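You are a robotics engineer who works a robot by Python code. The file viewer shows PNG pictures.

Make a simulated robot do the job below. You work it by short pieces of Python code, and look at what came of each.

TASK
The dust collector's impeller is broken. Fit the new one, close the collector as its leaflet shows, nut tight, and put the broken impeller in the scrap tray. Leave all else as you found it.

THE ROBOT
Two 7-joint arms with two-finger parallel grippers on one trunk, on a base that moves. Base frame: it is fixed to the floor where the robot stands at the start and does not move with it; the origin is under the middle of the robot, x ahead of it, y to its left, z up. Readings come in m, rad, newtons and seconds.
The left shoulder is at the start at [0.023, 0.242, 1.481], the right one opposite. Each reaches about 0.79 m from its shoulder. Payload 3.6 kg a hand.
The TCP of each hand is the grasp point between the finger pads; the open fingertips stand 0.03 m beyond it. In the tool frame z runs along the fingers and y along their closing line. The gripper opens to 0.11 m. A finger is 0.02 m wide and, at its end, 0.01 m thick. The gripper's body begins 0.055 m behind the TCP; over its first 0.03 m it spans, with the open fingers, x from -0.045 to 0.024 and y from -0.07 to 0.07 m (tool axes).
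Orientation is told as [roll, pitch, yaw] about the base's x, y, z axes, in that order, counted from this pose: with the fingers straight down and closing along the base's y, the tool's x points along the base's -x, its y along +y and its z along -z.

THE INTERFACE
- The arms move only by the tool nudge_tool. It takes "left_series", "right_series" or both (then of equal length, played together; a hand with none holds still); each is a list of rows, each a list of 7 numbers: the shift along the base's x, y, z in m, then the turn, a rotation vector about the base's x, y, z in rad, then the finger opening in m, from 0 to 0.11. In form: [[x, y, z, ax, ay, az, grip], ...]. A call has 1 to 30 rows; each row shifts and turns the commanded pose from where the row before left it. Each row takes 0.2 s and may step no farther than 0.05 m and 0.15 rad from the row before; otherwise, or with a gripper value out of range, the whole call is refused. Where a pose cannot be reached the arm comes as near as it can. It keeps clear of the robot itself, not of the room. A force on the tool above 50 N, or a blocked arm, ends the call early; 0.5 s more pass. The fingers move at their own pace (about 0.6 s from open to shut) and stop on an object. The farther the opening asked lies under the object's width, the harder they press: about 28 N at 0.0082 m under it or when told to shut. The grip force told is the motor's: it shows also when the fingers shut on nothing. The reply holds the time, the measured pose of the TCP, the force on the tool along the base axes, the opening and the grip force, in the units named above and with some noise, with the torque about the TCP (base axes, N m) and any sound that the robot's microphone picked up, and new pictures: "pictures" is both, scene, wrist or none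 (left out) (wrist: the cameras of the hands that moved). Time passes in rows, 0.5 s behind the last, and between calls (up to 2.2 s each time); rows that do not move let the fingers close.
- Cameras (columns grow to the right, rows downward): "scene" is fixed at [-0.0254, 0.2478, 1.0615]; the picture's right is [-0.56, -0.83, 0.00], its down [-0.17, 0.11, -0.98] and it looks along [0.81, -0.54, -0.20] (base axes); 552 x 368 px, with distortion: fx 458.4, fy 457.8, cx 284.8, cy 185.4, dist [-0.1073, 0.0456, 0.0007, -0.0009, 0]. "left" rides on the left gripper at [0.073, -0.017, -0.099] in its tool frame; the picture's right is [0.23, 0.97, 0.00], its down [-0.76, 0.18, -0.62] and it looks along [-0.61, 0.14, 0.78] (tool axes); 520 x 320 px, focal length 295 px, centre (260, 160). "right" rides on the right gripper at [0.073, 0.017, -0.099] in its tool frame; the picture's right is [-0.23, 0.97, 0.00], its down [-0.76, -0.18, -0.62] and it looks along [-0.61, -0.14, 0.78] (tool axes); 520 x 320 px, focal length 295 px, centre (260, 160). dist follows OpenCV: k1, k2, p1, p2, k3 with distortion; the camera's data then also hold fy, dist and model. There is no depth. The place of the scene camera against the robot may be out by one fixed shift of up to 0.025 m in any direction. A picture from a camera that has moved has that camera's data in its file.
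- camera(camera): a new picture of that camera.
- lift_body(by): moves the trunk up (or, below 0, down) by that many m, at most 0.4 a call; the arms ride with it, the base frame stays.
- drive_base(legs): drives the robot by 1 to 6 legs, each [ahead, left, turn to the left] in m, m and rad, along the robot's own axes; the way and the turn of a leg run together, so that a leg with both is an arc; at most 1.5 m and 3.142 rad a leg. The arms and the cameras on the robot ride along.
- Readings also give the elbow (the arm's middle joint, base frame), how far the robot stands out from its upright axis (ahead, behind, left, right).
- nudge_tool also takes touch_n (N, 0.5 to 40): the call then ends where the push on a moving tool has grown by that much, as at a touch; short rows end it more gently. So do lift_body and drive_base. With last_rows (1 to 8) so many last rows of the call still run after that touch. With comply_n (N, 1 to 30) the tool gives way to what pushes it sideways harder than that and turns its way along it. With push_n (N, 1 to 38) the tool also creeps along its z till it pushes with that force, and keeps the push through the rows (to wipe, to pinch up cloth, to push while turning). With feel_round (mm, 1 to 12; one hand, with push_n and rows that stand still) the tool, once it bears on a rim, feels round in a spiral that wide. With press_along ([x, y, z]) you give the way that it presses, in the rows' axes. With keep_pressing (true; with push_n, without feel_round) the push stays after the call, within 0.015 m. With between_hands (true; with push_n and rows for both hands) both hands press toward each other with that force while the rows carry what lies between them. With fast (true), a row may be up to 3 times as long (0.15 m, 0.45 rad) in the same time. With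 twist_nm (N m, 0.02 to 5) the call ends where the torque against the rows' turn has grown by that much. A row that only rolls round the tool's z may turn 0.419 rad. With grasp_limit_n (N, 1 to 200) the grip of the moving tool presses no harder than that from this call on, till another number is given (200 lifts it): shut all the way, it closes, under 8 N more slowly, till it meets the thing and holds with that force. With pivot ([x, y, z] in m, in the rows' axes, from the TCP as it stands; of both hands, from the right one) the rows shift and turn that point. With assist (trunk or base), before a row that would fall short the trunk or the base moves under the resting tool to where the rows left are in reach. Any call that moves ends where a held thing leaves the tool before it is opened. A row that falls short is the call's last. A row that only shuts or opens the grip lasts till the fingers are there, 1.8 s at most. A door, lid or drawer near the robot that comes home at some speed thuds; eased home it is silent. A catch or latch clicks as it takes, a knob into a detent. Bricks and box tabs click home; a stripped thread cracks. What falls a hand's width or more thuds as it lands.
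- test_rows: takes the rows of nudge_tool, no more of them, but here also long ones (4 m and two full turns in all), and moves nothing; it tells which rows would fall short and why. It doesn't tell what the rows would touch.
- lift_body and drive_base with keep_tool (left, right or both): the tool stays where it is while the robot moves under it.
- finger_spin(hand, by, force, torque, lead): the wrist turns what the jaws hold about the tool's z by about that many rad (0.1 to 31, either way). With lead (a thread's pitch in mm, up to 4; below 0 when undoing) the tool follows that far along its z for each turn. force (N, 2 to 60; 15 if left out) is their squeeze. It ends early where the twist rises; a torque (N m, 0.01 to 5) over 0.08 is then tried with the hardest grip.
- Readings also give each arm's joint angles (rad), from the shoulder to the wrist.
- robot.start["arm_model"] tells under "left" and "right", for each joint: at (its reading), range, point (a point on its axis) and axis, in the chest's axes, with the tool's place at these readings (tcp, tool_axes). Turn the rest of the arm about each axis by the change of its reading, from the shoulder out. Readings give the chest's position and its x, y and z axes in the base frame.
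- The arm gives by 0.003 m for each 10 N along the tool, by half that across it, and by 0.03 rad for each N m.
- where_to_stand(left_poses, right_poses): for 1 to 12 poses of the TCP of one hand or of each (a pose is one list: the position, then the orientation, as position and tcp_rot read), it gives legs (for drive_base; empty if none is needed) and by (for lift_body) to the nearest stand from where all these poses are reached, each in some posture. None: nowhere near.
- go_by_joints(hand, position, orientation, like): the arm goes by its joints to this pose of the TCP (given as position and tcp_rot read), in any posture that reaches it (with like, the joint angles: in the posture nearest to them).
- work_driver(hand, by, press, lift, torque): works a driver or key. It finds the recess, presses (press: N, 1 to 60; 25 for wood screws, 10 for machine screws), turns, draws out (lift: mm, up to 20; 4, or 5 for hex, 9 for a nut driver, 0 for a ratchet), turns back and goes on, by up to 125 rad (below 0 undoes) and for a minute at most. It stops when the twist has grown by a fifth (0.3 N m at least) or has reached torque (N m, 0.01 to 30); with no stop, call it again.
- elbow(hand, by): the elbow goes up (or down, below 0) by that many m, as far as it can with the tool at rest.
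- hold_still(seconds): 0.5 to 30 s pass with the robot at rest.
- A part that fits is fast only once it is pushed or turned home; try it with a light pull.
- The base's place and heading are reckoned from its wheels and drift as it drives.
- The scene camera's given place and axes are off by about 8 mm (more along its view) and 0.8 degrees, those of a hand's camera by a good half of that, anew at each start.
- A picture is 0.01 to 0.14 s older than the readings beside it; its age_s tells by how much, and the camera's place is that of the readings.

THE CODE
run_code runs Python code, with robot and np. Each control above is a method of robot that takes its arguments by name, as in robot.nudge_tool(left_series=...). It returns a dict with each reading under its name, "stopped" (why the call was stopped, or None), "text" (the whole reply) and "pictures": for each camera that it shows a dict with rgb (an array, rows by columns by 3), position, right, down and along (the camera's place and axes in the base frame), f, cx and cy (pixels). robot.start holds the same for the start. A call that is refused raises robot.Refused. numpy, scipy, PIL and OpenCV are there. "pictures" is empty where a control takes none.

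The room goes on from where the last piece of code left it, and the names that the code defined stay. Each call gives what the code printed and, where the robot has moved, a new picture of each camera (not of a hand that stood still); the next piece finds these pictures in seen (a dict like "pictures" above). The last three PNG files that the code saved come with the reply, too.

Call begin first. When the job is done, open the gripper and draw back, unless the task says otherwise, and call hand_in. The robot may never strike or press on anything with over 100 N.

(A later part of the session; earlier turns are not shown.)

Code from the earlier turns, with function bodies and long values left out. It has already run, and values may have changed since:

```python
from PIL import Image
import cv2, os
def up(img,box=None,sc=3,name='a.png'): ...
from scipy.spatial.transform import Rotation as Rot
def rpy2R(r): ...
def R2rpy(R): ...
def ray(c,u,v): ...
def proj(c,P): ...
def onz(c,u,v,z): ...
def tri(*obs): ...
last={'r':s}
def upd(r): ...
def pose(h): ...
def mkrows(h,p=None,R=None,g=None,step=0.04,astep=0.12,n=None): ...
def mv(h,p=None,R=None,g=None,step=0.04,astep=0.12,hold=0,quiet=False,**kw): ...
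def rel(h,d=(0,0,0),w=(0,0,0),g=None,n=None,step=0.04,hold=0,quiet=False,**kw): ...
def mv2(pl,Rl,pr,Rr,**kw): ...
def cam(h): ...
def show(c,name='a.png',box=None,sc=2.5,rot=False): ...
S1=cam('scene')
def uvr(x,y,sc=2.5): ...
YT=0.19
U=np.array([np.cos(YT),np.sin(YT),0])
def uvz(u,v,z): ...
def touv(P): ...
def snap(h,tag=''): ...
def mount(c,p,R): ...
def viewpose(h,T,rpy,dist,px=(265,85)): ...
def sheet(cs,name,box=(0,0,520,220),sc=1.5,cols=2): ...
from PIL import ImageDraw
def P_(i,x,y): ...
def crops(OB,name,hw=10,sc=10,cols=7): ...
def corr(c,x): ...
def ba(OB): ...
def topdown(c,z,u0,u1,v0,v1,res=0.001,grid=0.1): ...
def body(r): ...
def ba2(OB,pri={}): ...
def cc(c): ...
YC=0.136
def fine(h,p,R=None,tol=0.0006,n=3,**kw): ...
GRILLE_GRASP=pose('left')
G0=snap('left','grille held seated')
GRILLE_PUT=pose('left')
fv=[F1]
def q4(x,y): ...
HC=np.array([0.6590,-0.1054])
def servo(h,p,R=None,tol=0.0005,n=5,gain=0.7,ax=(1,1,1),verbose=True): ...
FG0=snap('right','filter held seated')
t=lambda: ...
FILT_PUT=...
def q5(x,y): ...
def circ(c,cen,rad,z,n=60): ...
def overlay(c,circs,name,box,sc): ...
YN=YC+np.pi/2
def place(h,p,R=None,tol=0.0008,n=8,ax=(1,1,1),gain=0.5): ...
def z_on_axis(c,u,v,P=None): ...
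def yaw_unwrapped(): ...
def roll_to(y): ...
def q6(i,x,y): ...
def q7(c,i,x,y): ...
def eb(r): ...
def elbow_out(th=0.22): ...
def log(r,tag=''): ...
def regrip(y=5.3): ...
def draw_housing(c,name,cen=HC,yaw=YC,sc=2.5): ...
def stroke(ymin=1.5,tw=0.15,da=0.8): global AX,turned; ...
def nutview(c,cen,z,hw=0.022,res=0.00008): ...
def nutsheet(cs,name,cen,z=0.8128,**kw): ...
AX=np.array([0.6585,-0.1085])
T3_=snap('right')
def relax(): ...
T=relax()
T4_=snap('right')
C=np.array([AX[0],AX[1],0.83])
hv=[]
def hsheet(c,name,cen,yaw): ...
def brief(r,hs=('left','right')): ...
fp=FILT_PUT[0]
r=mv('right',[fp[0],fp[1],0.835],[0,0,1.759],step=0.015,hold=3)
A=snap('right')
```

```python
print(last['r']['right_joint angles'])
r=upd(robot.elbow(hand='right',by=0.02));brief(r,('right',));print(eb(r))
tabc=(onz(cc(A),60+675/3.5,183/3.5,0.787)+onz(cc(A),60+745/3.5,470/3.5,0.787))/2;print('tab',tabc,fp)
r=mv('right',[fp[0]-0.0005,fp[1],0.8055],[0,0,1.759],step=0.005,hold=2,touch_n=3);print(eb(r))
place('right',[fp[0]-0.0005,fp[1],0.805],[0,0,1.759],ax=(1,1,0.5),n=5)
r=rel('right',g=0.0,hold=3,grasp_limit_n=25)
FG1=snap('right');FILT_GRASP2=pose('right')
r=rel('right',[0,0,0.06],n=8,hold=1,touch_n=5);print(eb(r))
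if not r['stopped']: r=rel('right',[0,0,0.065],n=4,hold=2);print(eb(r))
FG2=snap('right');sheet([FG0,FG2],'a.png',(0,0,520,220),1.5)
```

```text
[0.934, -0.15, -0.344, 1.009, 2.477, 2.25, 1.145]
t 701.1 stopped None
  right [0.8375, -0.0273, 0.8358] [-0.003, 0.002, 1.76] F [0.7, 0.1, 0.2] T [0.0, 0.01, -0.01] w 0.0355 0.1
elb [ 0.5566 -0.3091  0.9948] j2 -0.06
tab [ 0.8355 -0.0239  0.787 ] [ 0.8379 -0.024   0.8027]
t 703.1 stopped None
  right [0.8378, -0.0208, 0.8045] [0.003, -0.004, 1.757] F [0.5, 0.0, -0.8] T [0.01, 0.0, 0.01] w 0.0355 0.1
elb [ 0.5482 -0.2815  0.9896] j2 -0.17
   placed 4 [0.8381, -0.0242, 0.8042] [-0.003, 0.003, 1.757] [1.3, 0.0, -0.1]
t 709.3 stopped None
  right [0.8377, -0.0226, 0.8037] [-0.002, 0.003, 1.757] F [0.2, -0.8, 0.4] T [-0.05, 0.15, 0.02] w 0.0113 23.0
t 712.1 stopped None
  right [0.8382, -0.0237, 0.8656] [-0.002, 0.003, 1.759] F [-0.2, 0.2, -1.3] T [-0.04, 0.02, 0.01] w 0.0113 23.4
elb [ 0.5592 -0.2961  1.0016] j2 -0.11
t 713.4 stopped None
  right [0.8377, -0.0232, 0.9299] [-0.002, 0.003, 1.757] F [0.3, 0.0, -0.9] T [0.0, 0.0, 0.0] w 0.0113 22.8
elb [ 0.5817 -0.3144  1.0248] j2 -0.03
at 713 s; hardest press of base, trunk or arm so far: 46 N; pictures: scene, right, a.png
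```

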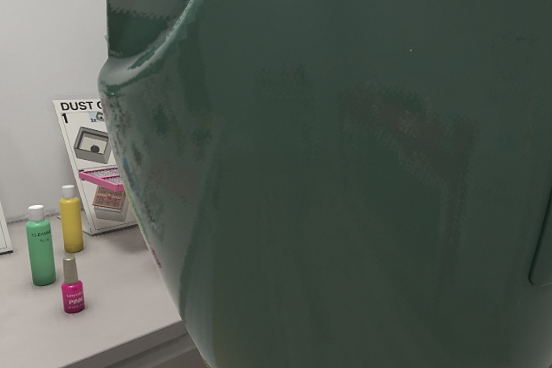

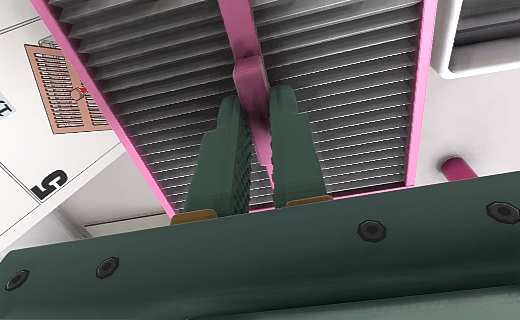

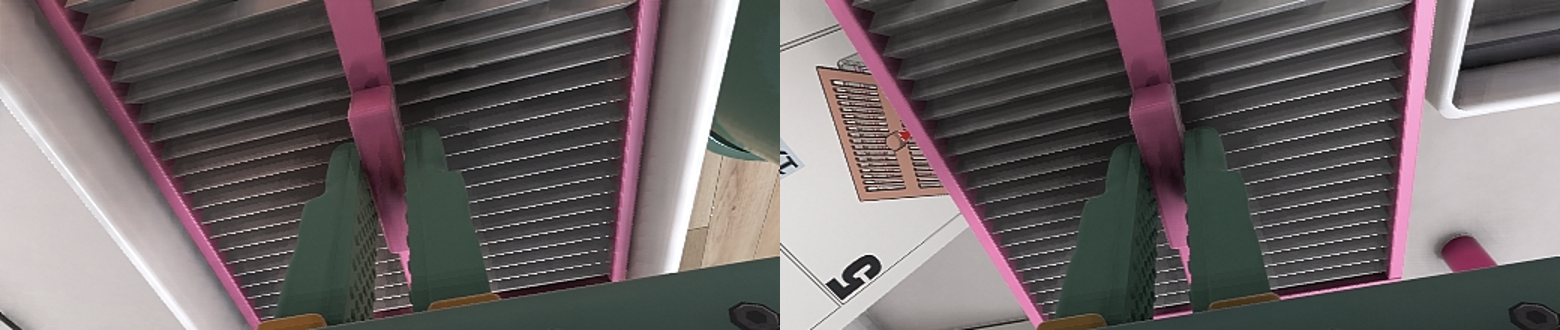

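```python
r=mv('right',[0.76,-0.07,0.93],[0,0,YN],step=0.025,hold=1);print(eb(r))
r=upd(robot.lift_body(by=0.09,keep_tool='both'));brief(r);body(r)
FT=np.array([0.6583,-0.1087])
r=mv('right',[*FT,0.925],[0,0,YN],step=0.02,hold=1);print(eb(r))
elbow_out();print(eb(last['r']))
r=mv('right',[*FT,0.908],[0,0,YN],step=0.005,hold=2,touch_n=3)
place('right',[*FT,0.908],[0,0,YN],ax=(1,1,0.3),n=5)
A=snap('right')
r=rel('right',[0,0,-0.05],n=28,hold=2,touch_n=3);print(eb(r))
sheet([A,snap('right'),FG0],'a.png',(0,0,520,220),1.5)
```

```text
t 714.7 stopped None
  right [0.7618, -0.0709, 0.9266] [0.003, -0.002, 1.71] F [-0.4, -0.2, -0.2] T [-0.02, -0.02, 0.04] w 0.0113 23.1
elb [ 0.5542 -0.4091  0.9995] j2 0.27
t 716.8 stopped None
  left [0.712, 0.3452, 0.9596] [0.002, 0.0, 0.187] F [0.7, -0.6, -0.1] T [-0.05, -0.02, -0.02] w 0.0448 0.1
  right [0.7626, -0.0726, 0.9282] [0.003, -0.002, 1.708] F [0.0, 0.5, -0.6] T [0.0, 0.02, -0.04] w 0.0113 23.5
  chest [0.2833, -0.0493, 1.2763] out [0.58, 0.32, 0.505, 0.333] elbL [0.4997 0.3279 1.141 ] elbR [ 0.4987 -0.3662  1.0426] base [0.2532, -0.0556, 0.189]
t 718.6 stopped None
  right [0.6571, -0.1089, 0.9245] [0.006, 0.004, 1.71] F [0.7, 0.4, -0.4] T [0.02, 0.02, 0.0] w 0.0113 22.5
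elb [ 0.4314 -0.4225  1.01  ] j2 0.30
elb [ 0.4314 -0.4225  1.01  ] j2 0.30
t 720.0 stopped None
  right [0.6595, -0.1085, 0.9091] [-0.006, 0.002, 1.71] F [-0.5, 0.0, -0.8] T [0.01, -0.01, -0.01] w 0.0113 23.8
   placed 4 [0.6573, -0.1069, 0.9087] [-0.004, -0.001, 1.706] [-0.3, -0.9, -0.7]
t 726.2 stopped stopped in row 6 (right hand): the force on the tool changed by as much as was asked; the commanded pose now lies on the row's line, as far along as the tool got
  right [0.658, -0.1069, 0.9015] [-0.004, -0.001, 1.706] F [-0.2, 0.5, -0.5] T [0.02, 0.03, 0.0] w 0.0113 24.0
  > stopped in row 6 (right hand): the force on the tool changed by as much as was asked; the commanded pose now lies on the row's line, as far along as the tool got
elb [ 0.4135 -0.4078  0.9995] j2 0.26
at 726 s; hardest press of base, trunk or arm so far: 46 N; pictures: scene, right, a.png
```

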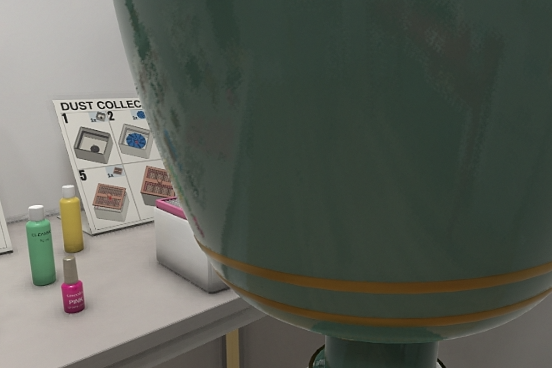

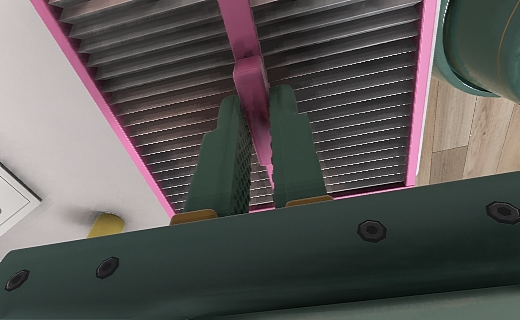

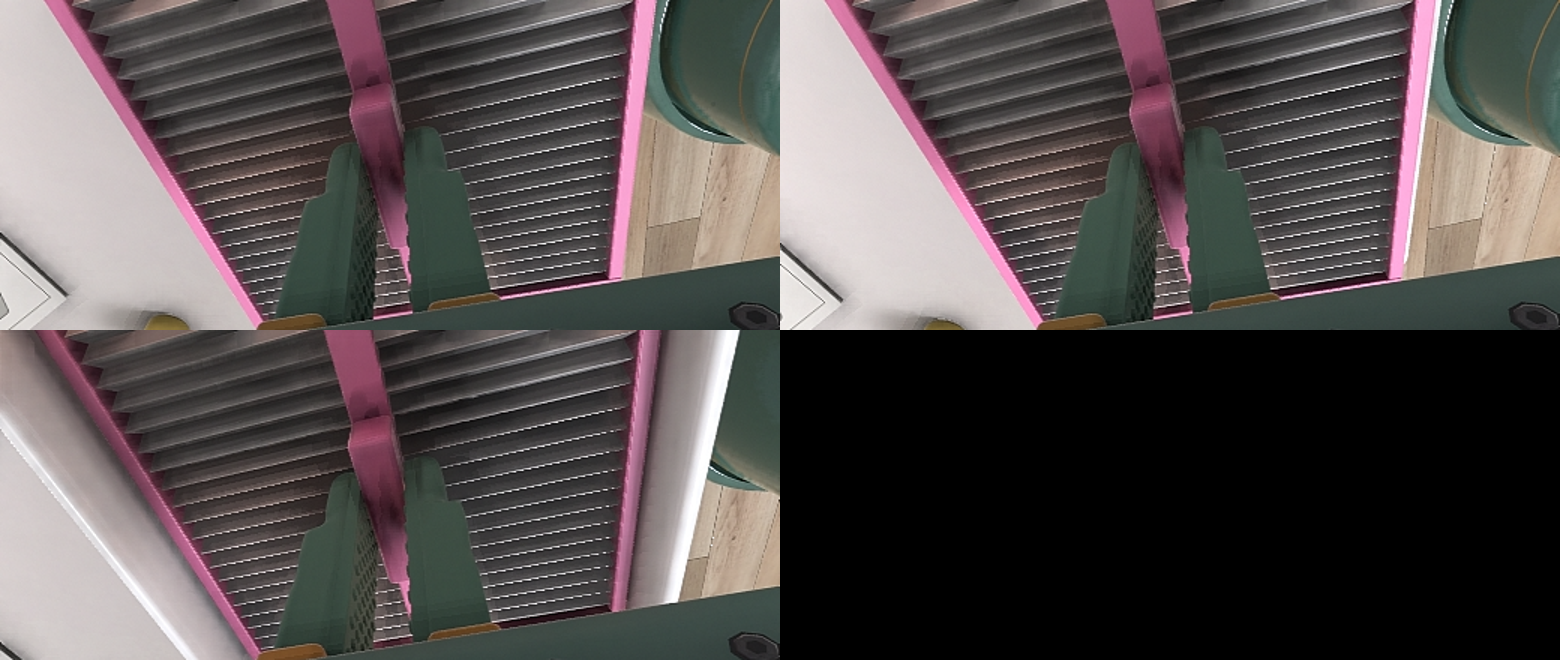

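```python
r=rel('right',[0.0003,-0.0015,0.004],hold=3)
place('right',[0.6584,-0.1092,0.905],[0,0,YN],ax=(1,1,0.2),n=6,tol=0.0007,gain=0.4)
r=rel('right',[0,0,-0.045],n=30,touch_n=3);print(eb(r))
sheet([snap('right'),FG0],'a.png',(0,0,520,220),1.5)
```

```text
t 727.0 stopped None
  right [0.6585, -0.1097, 0.9038] [-0.004, -0.001, 1.706] F [1.0, -0.4, -0.6] T [-0.01, 0.01, -0.03] w 0.0113 23.2
   placed 0 [0.6585, -0.1097, 0.9038] [-0.004, -0.001, 1.706] [1.0, -0.4, -0.6]
t 733.0 stopped stopped in row 27 (right hand): the force on the tool changed by as much as was asked; the commanded pose now lies on the row's line, as far along as the tool got
  right [0.6581, -0.1108, 0.8668] [-0.004, 0.001, 1.706] F [0.5, -0.4, 0.5] T [-0.06, 0.04, 0.01] w 0.0113 23.7
  > stopped in row 27 (right hand): the force on the tool changed by as much as was asked; the commanded pose now lies on the row's line, as far along as the tool got
elb [ 0.3909 -0.3876  0.9837] j2 0.19
at 733 s; hardest press of base, trunk or arm so far: 46 N; pictures: scene, right, a.png
```

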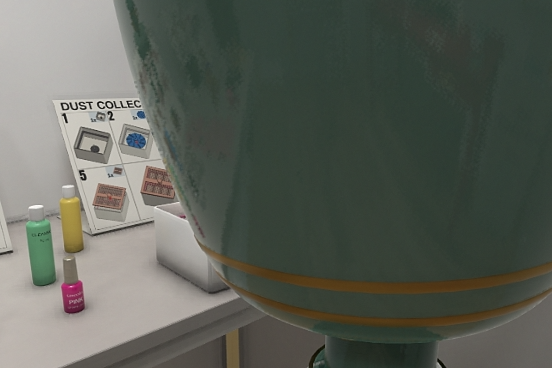

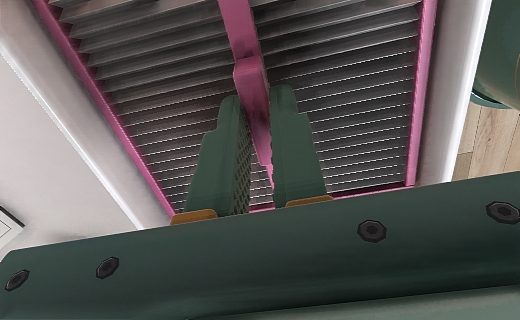

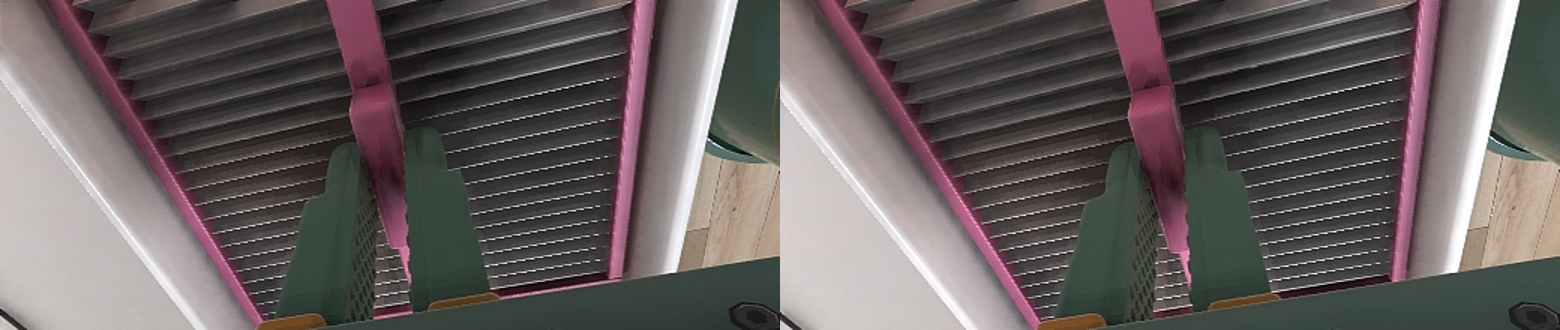

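```python
r=rel('right',g=0.03,hold=2)
r=rel('right',[0,0,0.07],step=0.02,hold=1)
rpy=[0,0,YC+np.pi/2]
r=mv('right',[0.659,-0.145,0.99],rpy,g=0.11,hold=3);print(eb(r))
F5=snap('right')
hsheet(F5,'a.png',np.array([0.6585,-0.109]),YC);hsheet(fv[0],'b.png',HC,YC)
```

```text
t 733.9 stopped None
  right [0.6581, -0.1113, 0.8668] [0.003, 0.0, 1.704] F [0.4, 0.2, 0.1] T [-0.02, -0.02, 0.03] w 0.0303 0.1
t 735.2 stopped None
  right [0.6586, -0.11, 0.9364] [0.001, 0.0, 1.704] F [-0.4, -0.1, 0.3] T [0.0, -0.01, -0.02] w 0.0303 0.0
t 736.3 stopped None
  right [0.6593, -0.1472, 0.9907] [0.001, -0.002, 1.706] F [-0.6, -0.2, 0.4] T [0.04, 0.0, -0.01] w 0.1098 0.1
elb [ 0.4648 -0.4828  1.0633] j2 0.52
at 736 s; hardest press of base, trunk or arm so far: 46 N; pictures: scene, right, a.png, b.png
```

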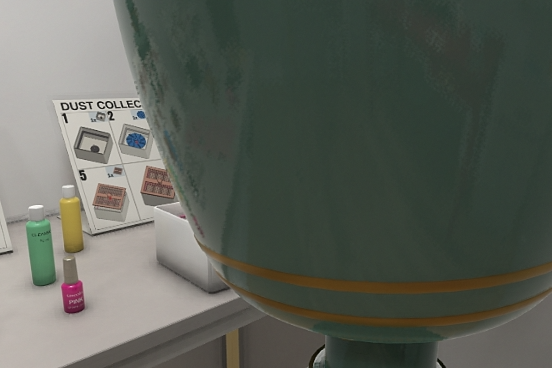

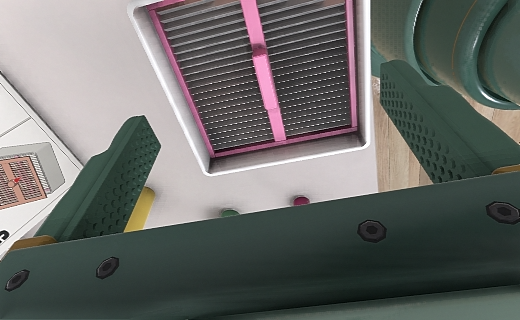

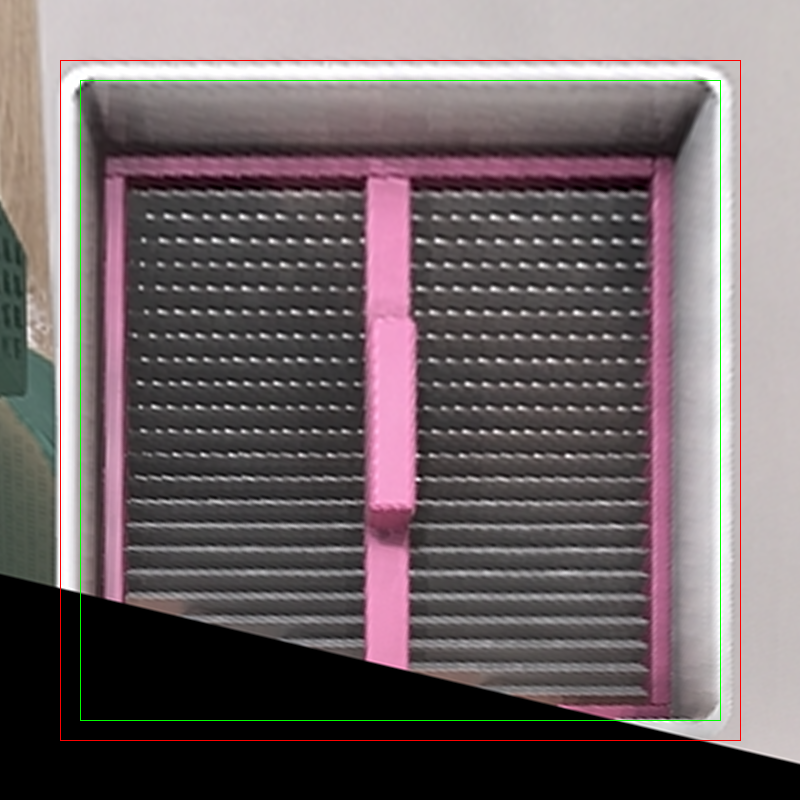

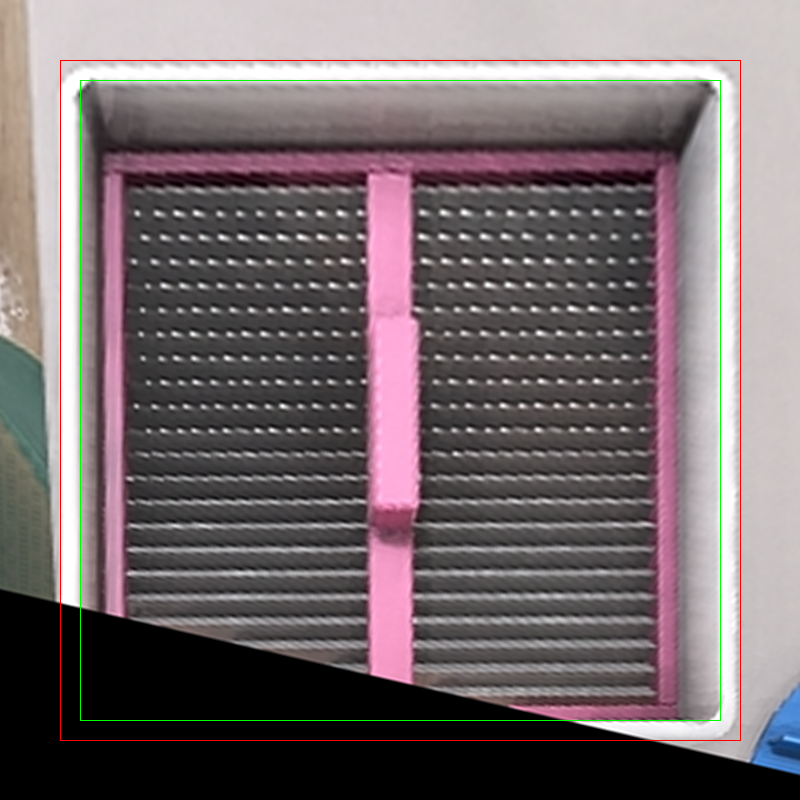

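```python
r=mv('right',uvz(0.66,-0.44,0.97),[0,0,YT+np.pi/2],step=0.03,hold=1);body(r)
r=upd(robot.lift_body(by=0.04,keep_tool='both'));brief(r);body(r)
gp=GRILLE_PUT[0]
r=mv('left',[0.7103,0.345,0.835],[0,0,0.186],g=0.045,step=0.02,hold=3);body(r)
A=snap('left');show(A,'a.png',(130,0,390,200),4)
```

```text
t 738.2 stopped None
  right [0.7336, -0.3055, 0.9729] [0.002, 0.002, 1.764] F [-0.2, -0.4, 0.0] T [-0.01, 0.03, 0.02] w 0.1098 0.1
  chest [0.2819, -0.05, 1.2782] out [0.581, 0.32, 0.504, 0.513] elbL [0.4982 0.324  1.1405] elbR [ 0.4097 -0.5363  1.0638] base [0.2532, -0.0556, 0.189]
t 739.5 stopped None
  left [0.712, 0.3443, 0.9592] [0.002, 0.002, 0.187] F [0.7, 1.4, 0.5] T [0.01, 0.01, 0.02] w 0.0448 0.0
  right [0.734, -0.3066, 0.9712] [0.002, 0.002, 1.764] F [-0.2, -0.5, 0.0] T [0.03, 0.01, 0.02] w 0.1098 0.1
  chest [0.2741, -0.0509, 1.3169] out [0.583, 0.32, 0.489, 0.486] elbL [0.4951 0.3076 1.1634] elbR [ 0.3936 -0.5161  1.0781] base [0.2532, -0.0556, 0.189]
t 741.5 stopped None
  left [0.7075, 0.3429, 0.8323] [0.002, 0.0, 0.187] F [0.3, -0.5, -0.3] T [-0.04, 0.01, 0.04] w 0.0448 0.1
  chest [0.2738, -0.051, 1.3169] out [0.58, 0.32, 0.437, 0.486] elbL [0.495  0.2592 1.1265] elbR [ 0.3936 -0.5161  1.0781] base [0.2532, -0.0556, 0.189]
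at 742 s; hardest press of base, trunk or arm so far: 46 N; pictures: scene, right, left, a.png
```

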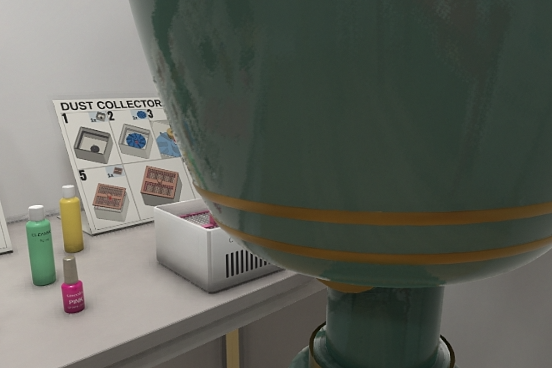

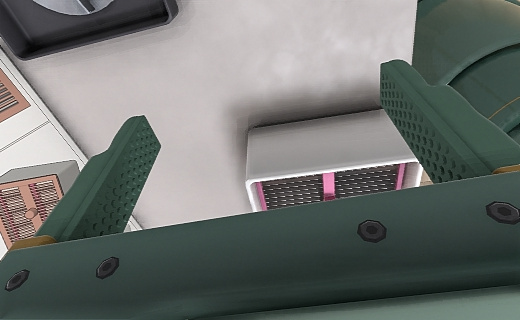

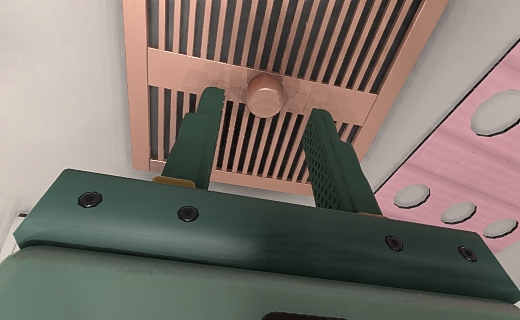

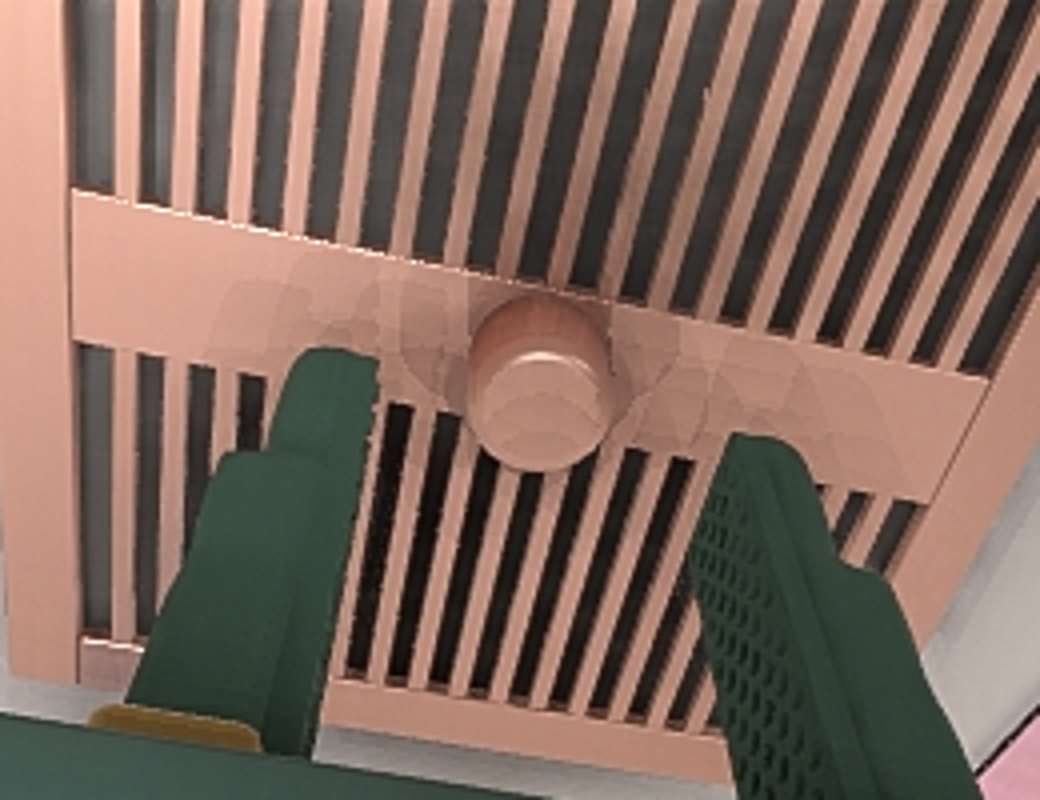

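```python
r=mv('left',[0.7103,0.345,0.801],[0,0,0.186],step=0.005,hold=2,touch_n=3)
place('left',[0.7103,0.345,0.8005],[0,0,0.186],ax=(1,1,0.5),n=6,gain=0.4)
r=rel('left',g=0.0,hold=3,grasp_limit_n=30)
G1=snap('left');GG2=pose('left')
r=rel('left',[0,0,0.05],n=8,hold=1,touch_n=7)
if not r['stopped']: r=rel('left',[0,0,0.135],step=0.02,hold=2)
G2=snap('left')
a=np.array(G0['rgb'],float);b=np.array(G2['rgb'],float)
sheet([G0,G2],'a.png',(60,0,520,220),1.7)
# grille's shift in the picture against the first hold
for box in [(110,50,160,120),(235,85,300,150),(370,100,420,160)]:
    x0,y0,x1,y1=box;g0=cv2.cvtColor(G0['rgb'],cv2.COLOR_RGB2GRAY).astype(np.float32);g2=cv2.cvtColor(G2['rgb'],cv2.COLOR_RGB2GRAY).astype(np.float32)
    m=cv2.matchTemplate(g2[y0-8:y1+8,x0-8:x1+8],g0[y0:y1,x0:x1],cv2.TM_CCOEFF_NORMED);print(np.array(cv2.minMaxLoc(m)[3])-8,m.max())
```

```text
t 743.5 stopped None
  left [0.714, 0.3468, 0.8043] [0.002, 0.0, 0.187] F [1.3, 0.2, -0.4] T [0.03, 0.0, 0.0] w 0.0448 0.2
   placed 5 [0.7107, 0.3454, 0.8023] [0.001, 0.003, 0.187] [0.0, 0.2, -0.1]
t 751.1 stopped None
  left [0.7106, 0.3446, 0.802] [0.001, 0.003, 0.187] F [-0.5, 0.5, 0.0] T [0.04, 0.0, -0.02] w 0.0207 28.0
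t 753.5 stopped None
  left [0.7092, 0.3437, 0.8517] [0.001, 0.003, 0.187] F [0.2, 0.5, -1.8] T [0.01, -0.02, 0.0] w 0.0207 27.9
t 755.5 stopped None
  left [0.7088, 0.3455, 0.989] [0.001, 0.003, 0.187] F [0.4, 0.1, -1.1] T [0.03, -0.02, -0.01] w 0.0207 28.3
[-7 -3] 0.26199782
[-2 -3] 0.6559294
[ 4 -2] 0.54489017
at 756 s; hardest press of base, trunk or arm so far: 46 N; pictures: scene, left, a.png
```

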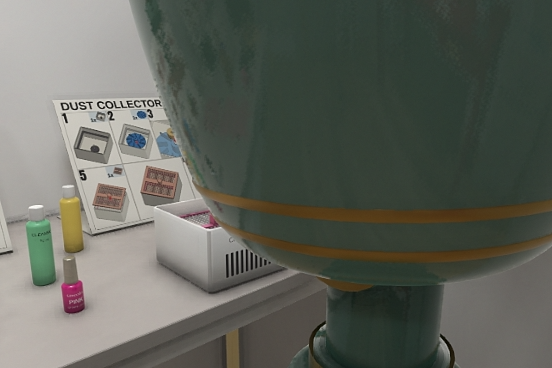

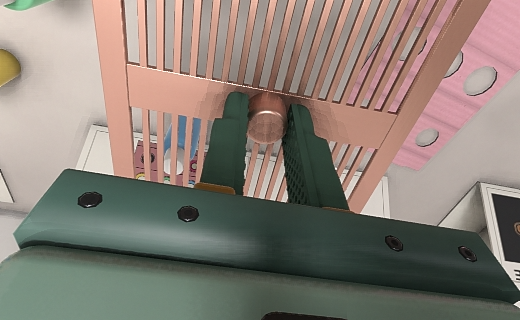

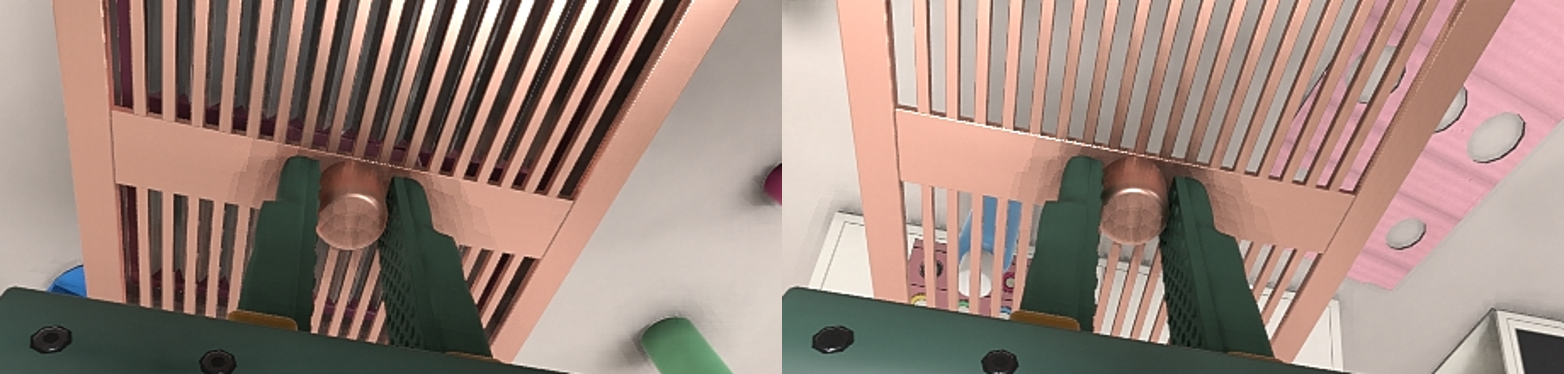

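```python
def q8(x,y): return (60+x/1.7,y/1.7)
OG=[[G0,'TL',*q8(112,108)],[G0,'TR',*q8(575,200)],[G0,'BL',*q8(116,183)],[G0,'BR',*q8(543,256)],
    [G2,'TL',*q8(897-782,107)],[G2,'TR',*q8(1355-782,192)],[G2,'BL',*q8(899-782,180)],[G2,'BR',*q8(1325-782,251)]]
crops(OG,'a.png',hw=10,sc=15,cols=4)
```

```text
at 756 s; hardest press of base, trunk or arm so far: 46 N; pictures: a.png
```

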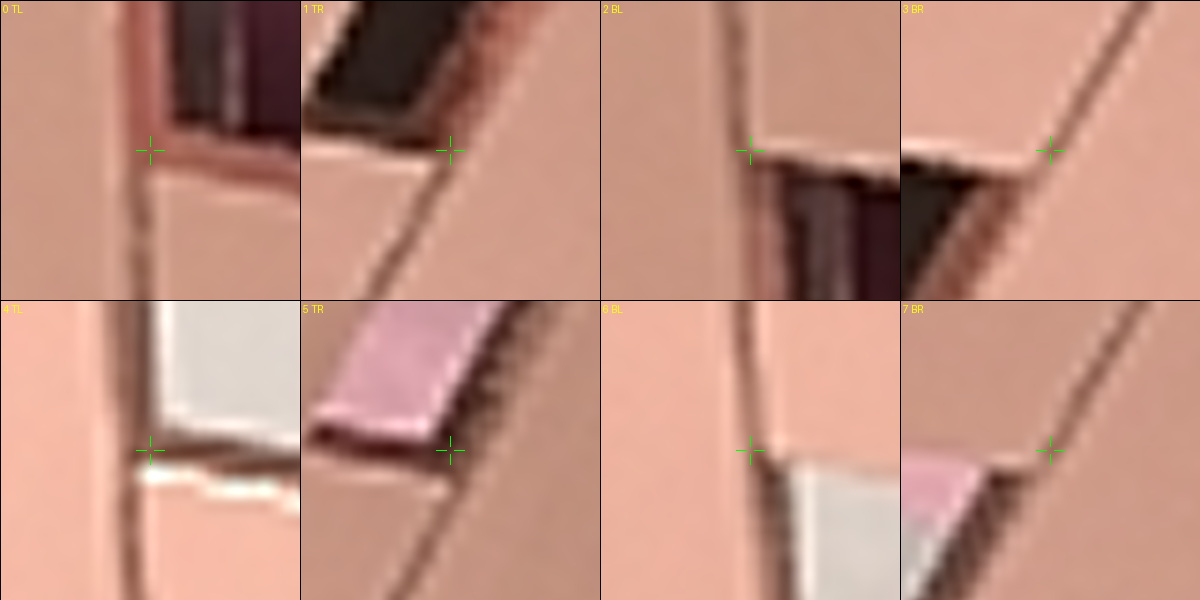

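```python
off=[(138-150,170-150),(445-450,165-150),(742-750,157-150),(1032-1050,180-150),(128-150,463-450),(458-450,478-450),(755-750,457-450),(1035-1050,473-450)]
for o,d in zip(OG,off): o[2]+=d[0]/15;o[3]+=d[1]/15
def barfit(obs):
    def at(z): return np.array([onz(cc(c),u,v,z) for c,n,u,v in obs])
    return at
f0=barfit(OG[:4]);f2=barfit(OG[4:])
def L(P): return (np.linalg.norm(P[1]-P[0])+np.linalg.norm(P[3]-P[2]))/2
P0=f0(0.857);L0_=L(P0)
zs=np.arange(0.94,0.97,0.0002);z2=zs[np.argmin([abs(L(f2(z))-L0_) for z in zs])];P2=f2(z2)
def desc(P,p,R):
    c=P.mean(0);d=(P[1]-P[0])+(P[3]-P[2]);yaw=np.arctan2(d[1],d[0])-np.pi/2
    return c,yaw,R.T@(c-p),yaw-R2rpy(R)[2]
d0=desc(P0,*GRILLE_GRASP);d2=desc(P2,*pose('left'));print(L0_,d0,z2,d2,sep='\n')
shift=np.array([-0.0005,-0.0036,0])
yawT=d0[1]-d2[3];Rt=rpy2R([0.001,0.003,yawT]);GT=d0[0]+shift-Rt@d2[2];print('target',GT,yawT)
r=mv('left',[GT[0],GT[1],0.985],[0.001,0.003,yawT],step=0.025,hold=1);body(r)
r=mv('left',[GT[0],GT[1],GT[2]+0.016],[0.001,0.003,yawT],step=0.008,hold=2,touch_n=3);body(r)
place('left',[GT[0],GT[1],GT[2]+0.014],[0.001,0.003,yawT],ax=(1,1,0.2),n=8,gain=0.4,tol=0.0007)
show(cam('scene'),'a.png',(130,170,260,300),7)
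```

```text
0.14361512848921398
(array([ 0.6587, -0.1045,  0.857 ]), np.float64(0.14083763743720845), array([0.0008, 0.0001, 0.0362]), np.float64(0.010837637437208447))
0.9505999999999988
(array([0.7091, 0.3473, 0.9506]), np.float64(0.20803949802628918), array([-0.0008,  0.0017,  0.0384]), np.float64(0.021039498026289183))
target [ 0.6578 -0.1099  0.8954] 0.11979813941091927
t 759.9 stopped None
  left [0.6585, -0.1103, 0.9848] [-0.003, -0.002, 0.118] F [0.2, -0.4, -1.3] T [-0.02, 0.01, -0.01] w 0.0207 27.8
  chest [0.2752, -0.0517, 1.3176] out [0.493, 0.32, 0.306, 0.485] elbL [0.5346 0.0417 1.1664] elbR [ 0.3925 -0.513   1.0803] base [0.2532, -0.0556, 0.189]
t 763.4 stopped None
  left [0.6589, -0.1104, 0.9101] [0.001, 0.003, 0.117] F [-0.1, -0.1, -2.4] T [-0.03, 0.01, 0.0] w 0.0207 28.2
  chest [0.2751, -0.0521, 1.3176] out [0.493, 0.32, 0.307, 0.485] elbL [0.5162 0.032  1.1369] elbR [ 0.3925 -0.513   1.0803] base [0.2532, -0.0556, 0.189]
   placed 7 [0.6576, -0.1115, 0.9104] [0.0, 0.005, 0.117] [0.1, -0.3, -2.3]
at 771 s; hardest press of base, trunk or arm so far: 46 N; pictures: scene, left, a.png
```

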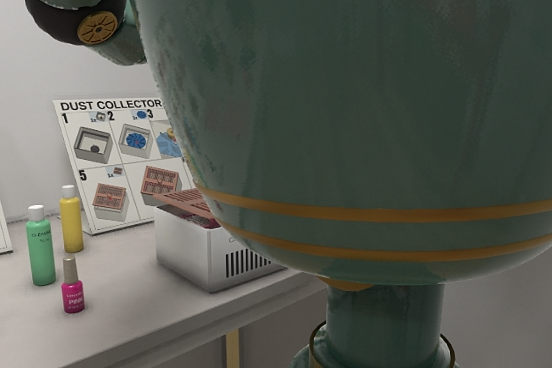

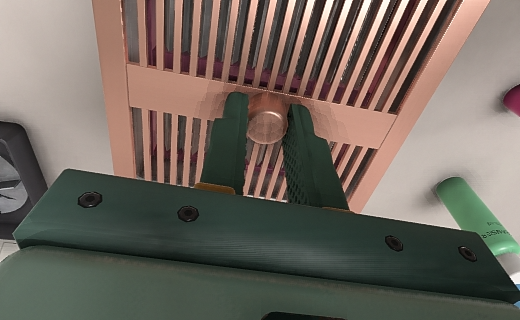

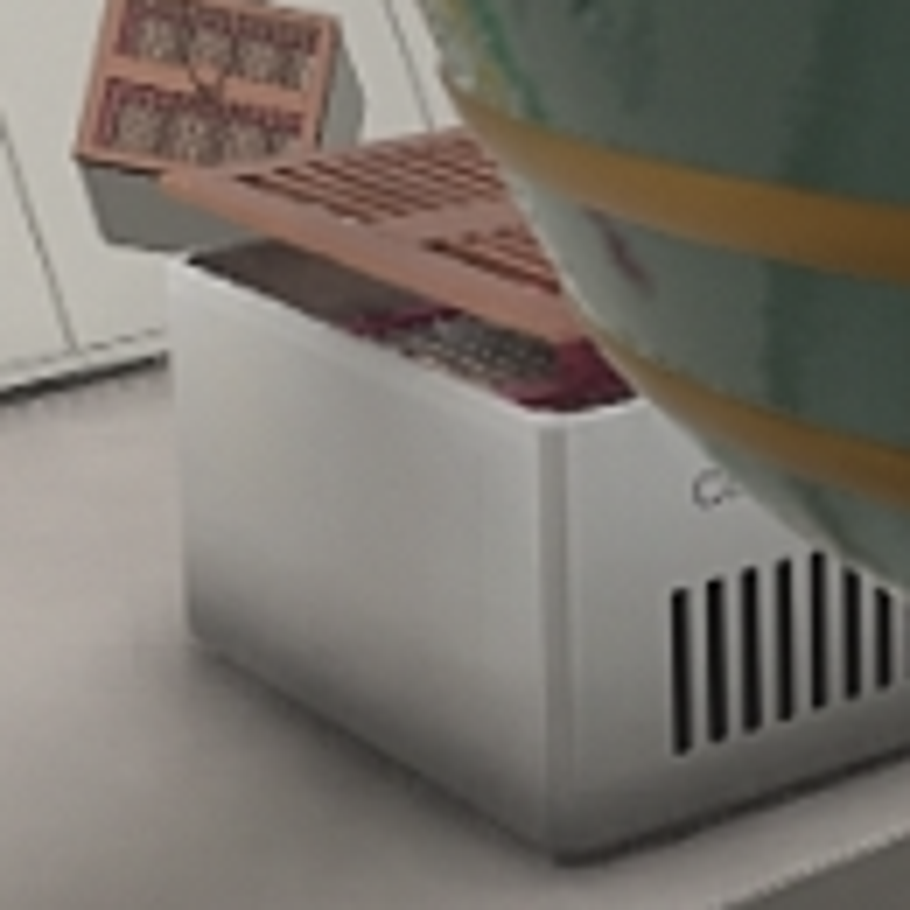

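```python
r=rel('left',[0.0,0.0008,-0.022],n=20,touch_n=4)
r=upd(robot.hold_still(seconds=0.8));brief(r,('left',))
SCn=cam('scene');show(SCn,'a.png',(130,170,260,300),7)
show(S1,'b.png',(130,170,260,300),7)
```

```text
t 774.0 stopped stopped in row 14 (left hand): the force on the tool changed by as much as was asked; the commanded pose now lies on the row's line, as far along as the tool got
  left [0.6573, -0.1114, 0.8963] [-0.005, 0.004, 0.116] F [-0.3, 0.0, -1.5] T [0.01, -0.01, -0.02] w 0.0207 27.8
  > stopped in row 14 (left hand): the force on the tool changed by as much as was asked; the commanded pose now lies on the row's line, as far along as the tool got
t 774.8 stopped None
  left [0.6569, -0.1112, 0.8963] [0.0, 0.001, 0.117] F [0.2, -0.4, -1.7] T [0.0, 0.02, 0.01] w 0.0207 27.5
at 775 s; hardest press of base, trunk or arm so far: 46 N; pictures: scene, left, a.png, b.png
```

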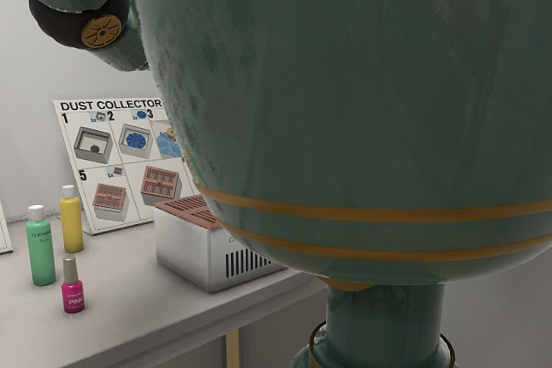

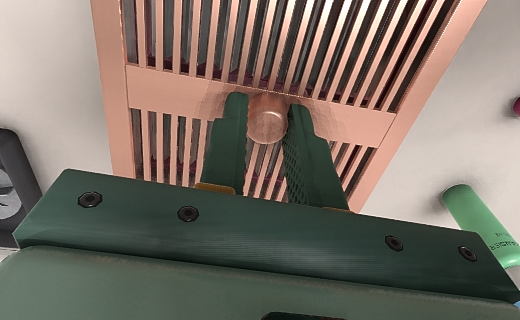

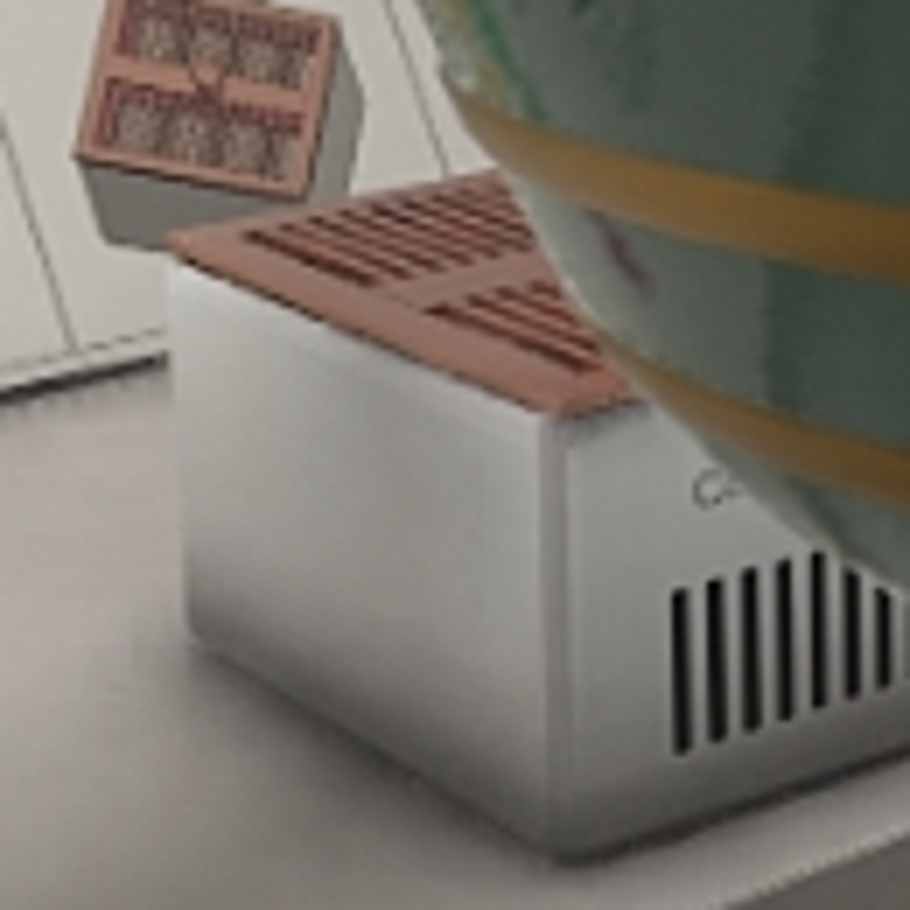

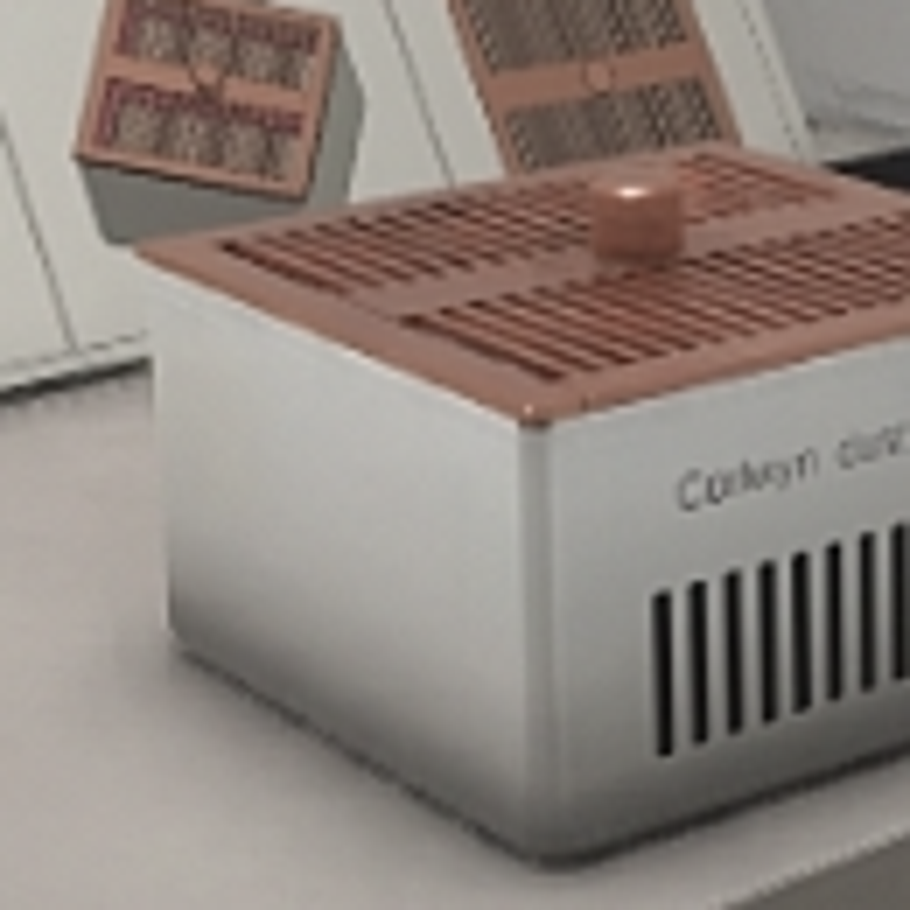

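```python
for k in range(3):
    r=rel('left',[0.0002,0.0003,-0.001],hold=4,touch_n=8)
    if r['left_force'][2]>3.5: break
SCn=cam('scene');show(SCn,'a.png',(130,170,260,300),7)
```

```text
t 775.9 stopped None
  left [0.6576, -0.1108, 0.897] [-0.002, 0.001, 0.117] F [0.9, -0.3, -0.4] T [-0.13, 0.06, 0.02] w 0.0207 28.4
t 777.1 stopped None
  left [0.6578, -0.1109, 0.8967] [-0.004, 0.0, 0.115] F [0.6, 0.7, -0.2] T [-0.18, 0.04, -0.01] w 0.0207 27.1
t 778.3 stopped None
  left [0.6577, -0.1108, 0.8967] [-0.003, 0.0, 0.117] F [-0.2, 0.1, 3.0] T [-0.15, 0.06, 0.02] w 0.0209 27.6
at 778 s; hardest press of base, trunk or arm so far: 46 N; pictures: scene, a.png
```

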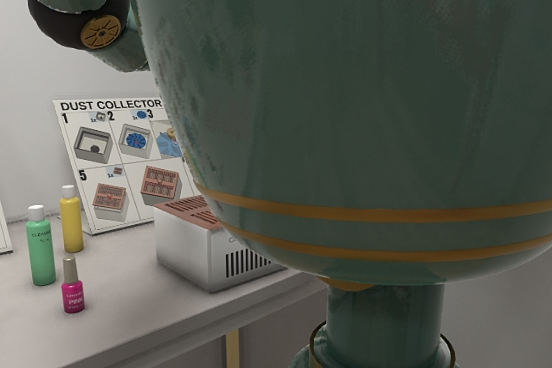

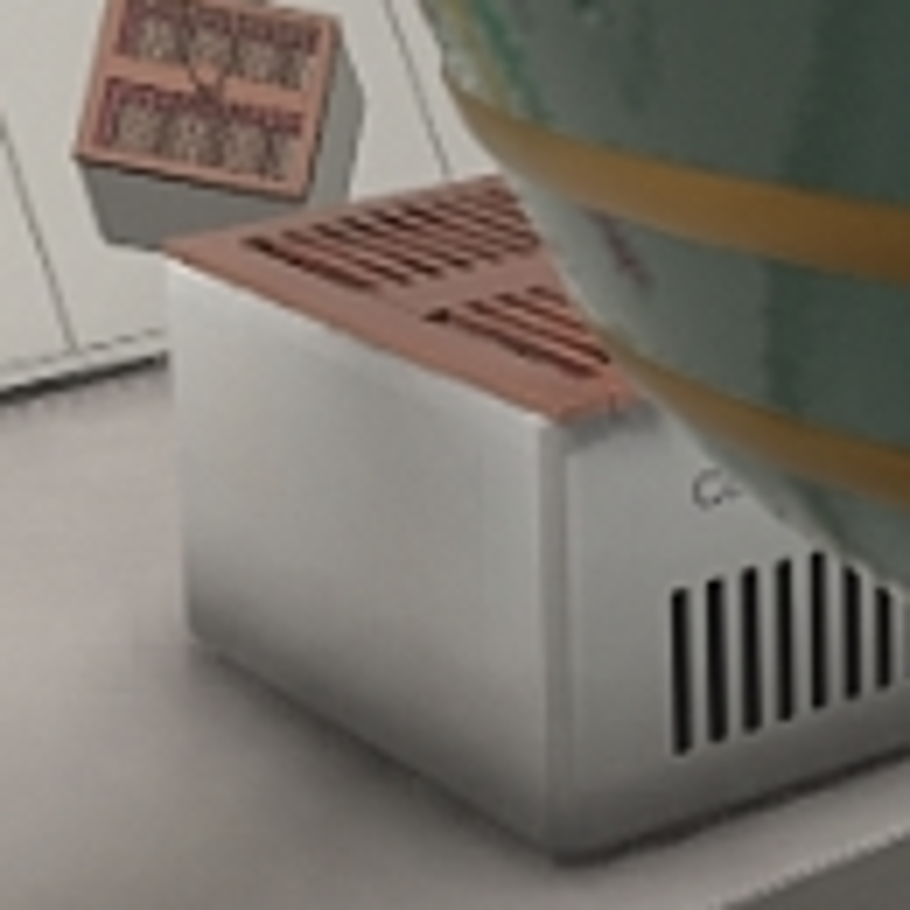

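```python
r=mv('right',uvz(0.635,-0.42,0.92),[0.45,0,YT],quiet=True) if False else None
Rv=Rot.from_rotvec(U*0.5).as_matrix()@rpy2R([0,0,YT+np.pi/2])
pv=uvz(0.63,-0.385,0.90)
print(robot.test_rows(right_series=mkrows('right',pv,Rv))['text'])
A=snap('right');show(A,'a.png',(220,90,450,230),6)
```

```text
every row is in reach
at 778 s; hardest press of base, trunk or arm so far: 46 N; pictures: scene, a.png
```

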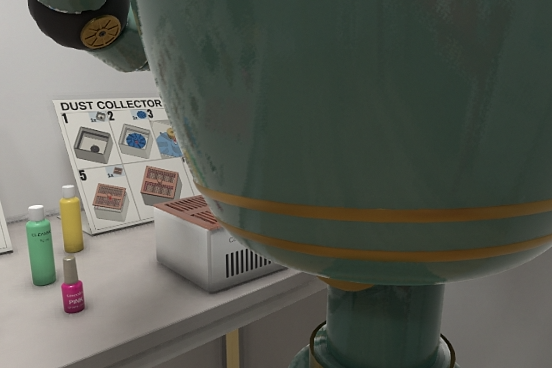

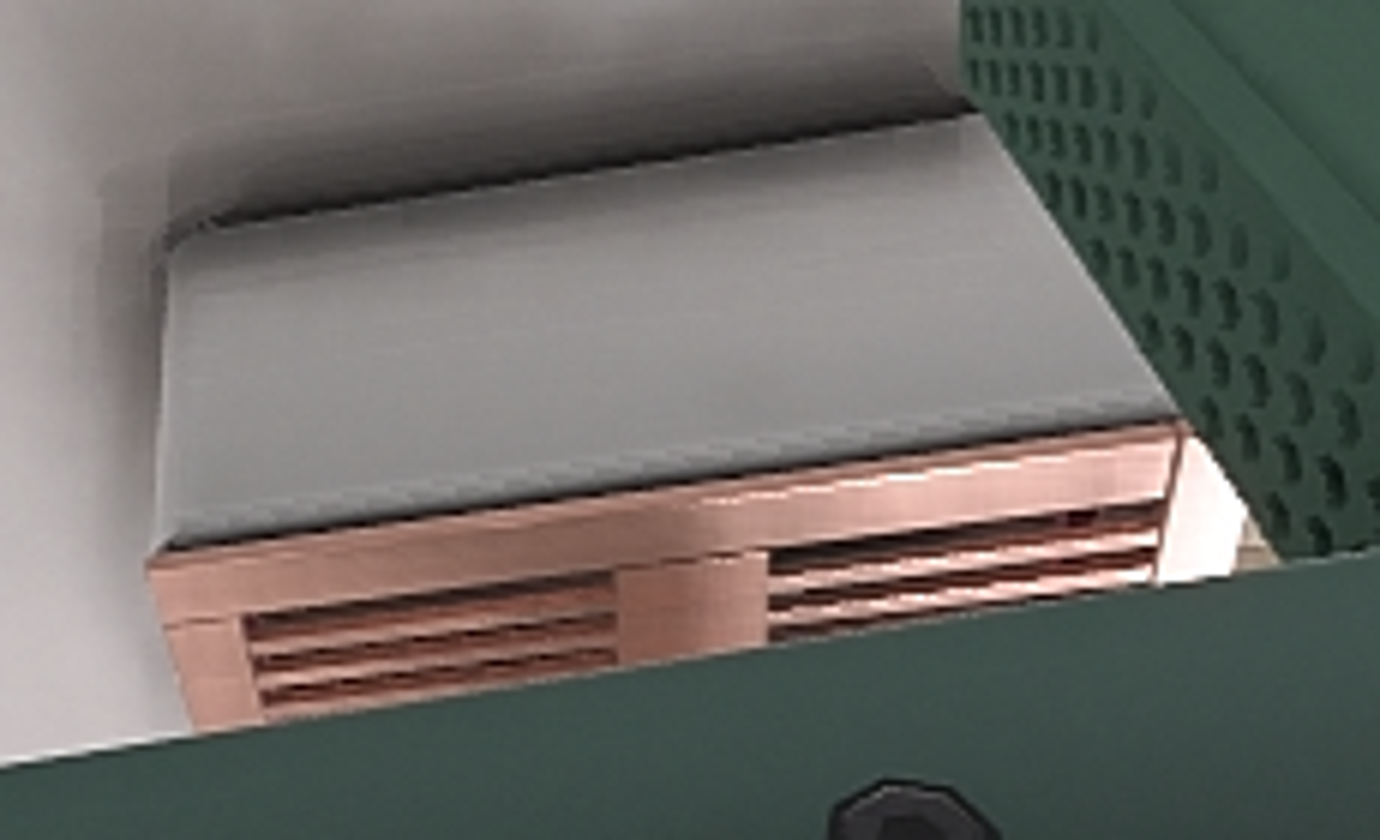

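```python
for k in range(4):
    r=rel('left',[0.0001,0.0009,0.0],hold=4)
    if r['left_position'][2]<0.8955 or r['left_force'][1]<-3.5: break
A2=snap('right');show(A2,'a.png',(220,90,450,230),6)
SCn=cam('scene');show(SCn,'b.png',(130,170,260,300),7)
```

```text
t 779.4 stopped None
  left [0.6577, -0.1107, 0.8967] [-0.003, 0.0, 0.117] F [-1.1, -1.4, 3.4] T [0.03, 0.05, 0.06] w 0.0209 28.7
t 780.5 stopped None
  left [0.6572, -0.1084, 0.8972] [0.001, 0.002, 0.117] F [-0.1, -0.2, -1.2] T [0.03, -0.02, 0.0] w 0.0209 28.0
t 782.0 stopped None
  left [0.6585, -0.1081, 0.8952] [0.002, 0.002, 0.117] F [0.2, 0.3, -0.8] T [0.12, 0.03, 0.03] w 0.0209 27.8
at 782 s; hardest press of base, trunk or arm so far: 46 N; pictures: scene, a.png, b.png
```

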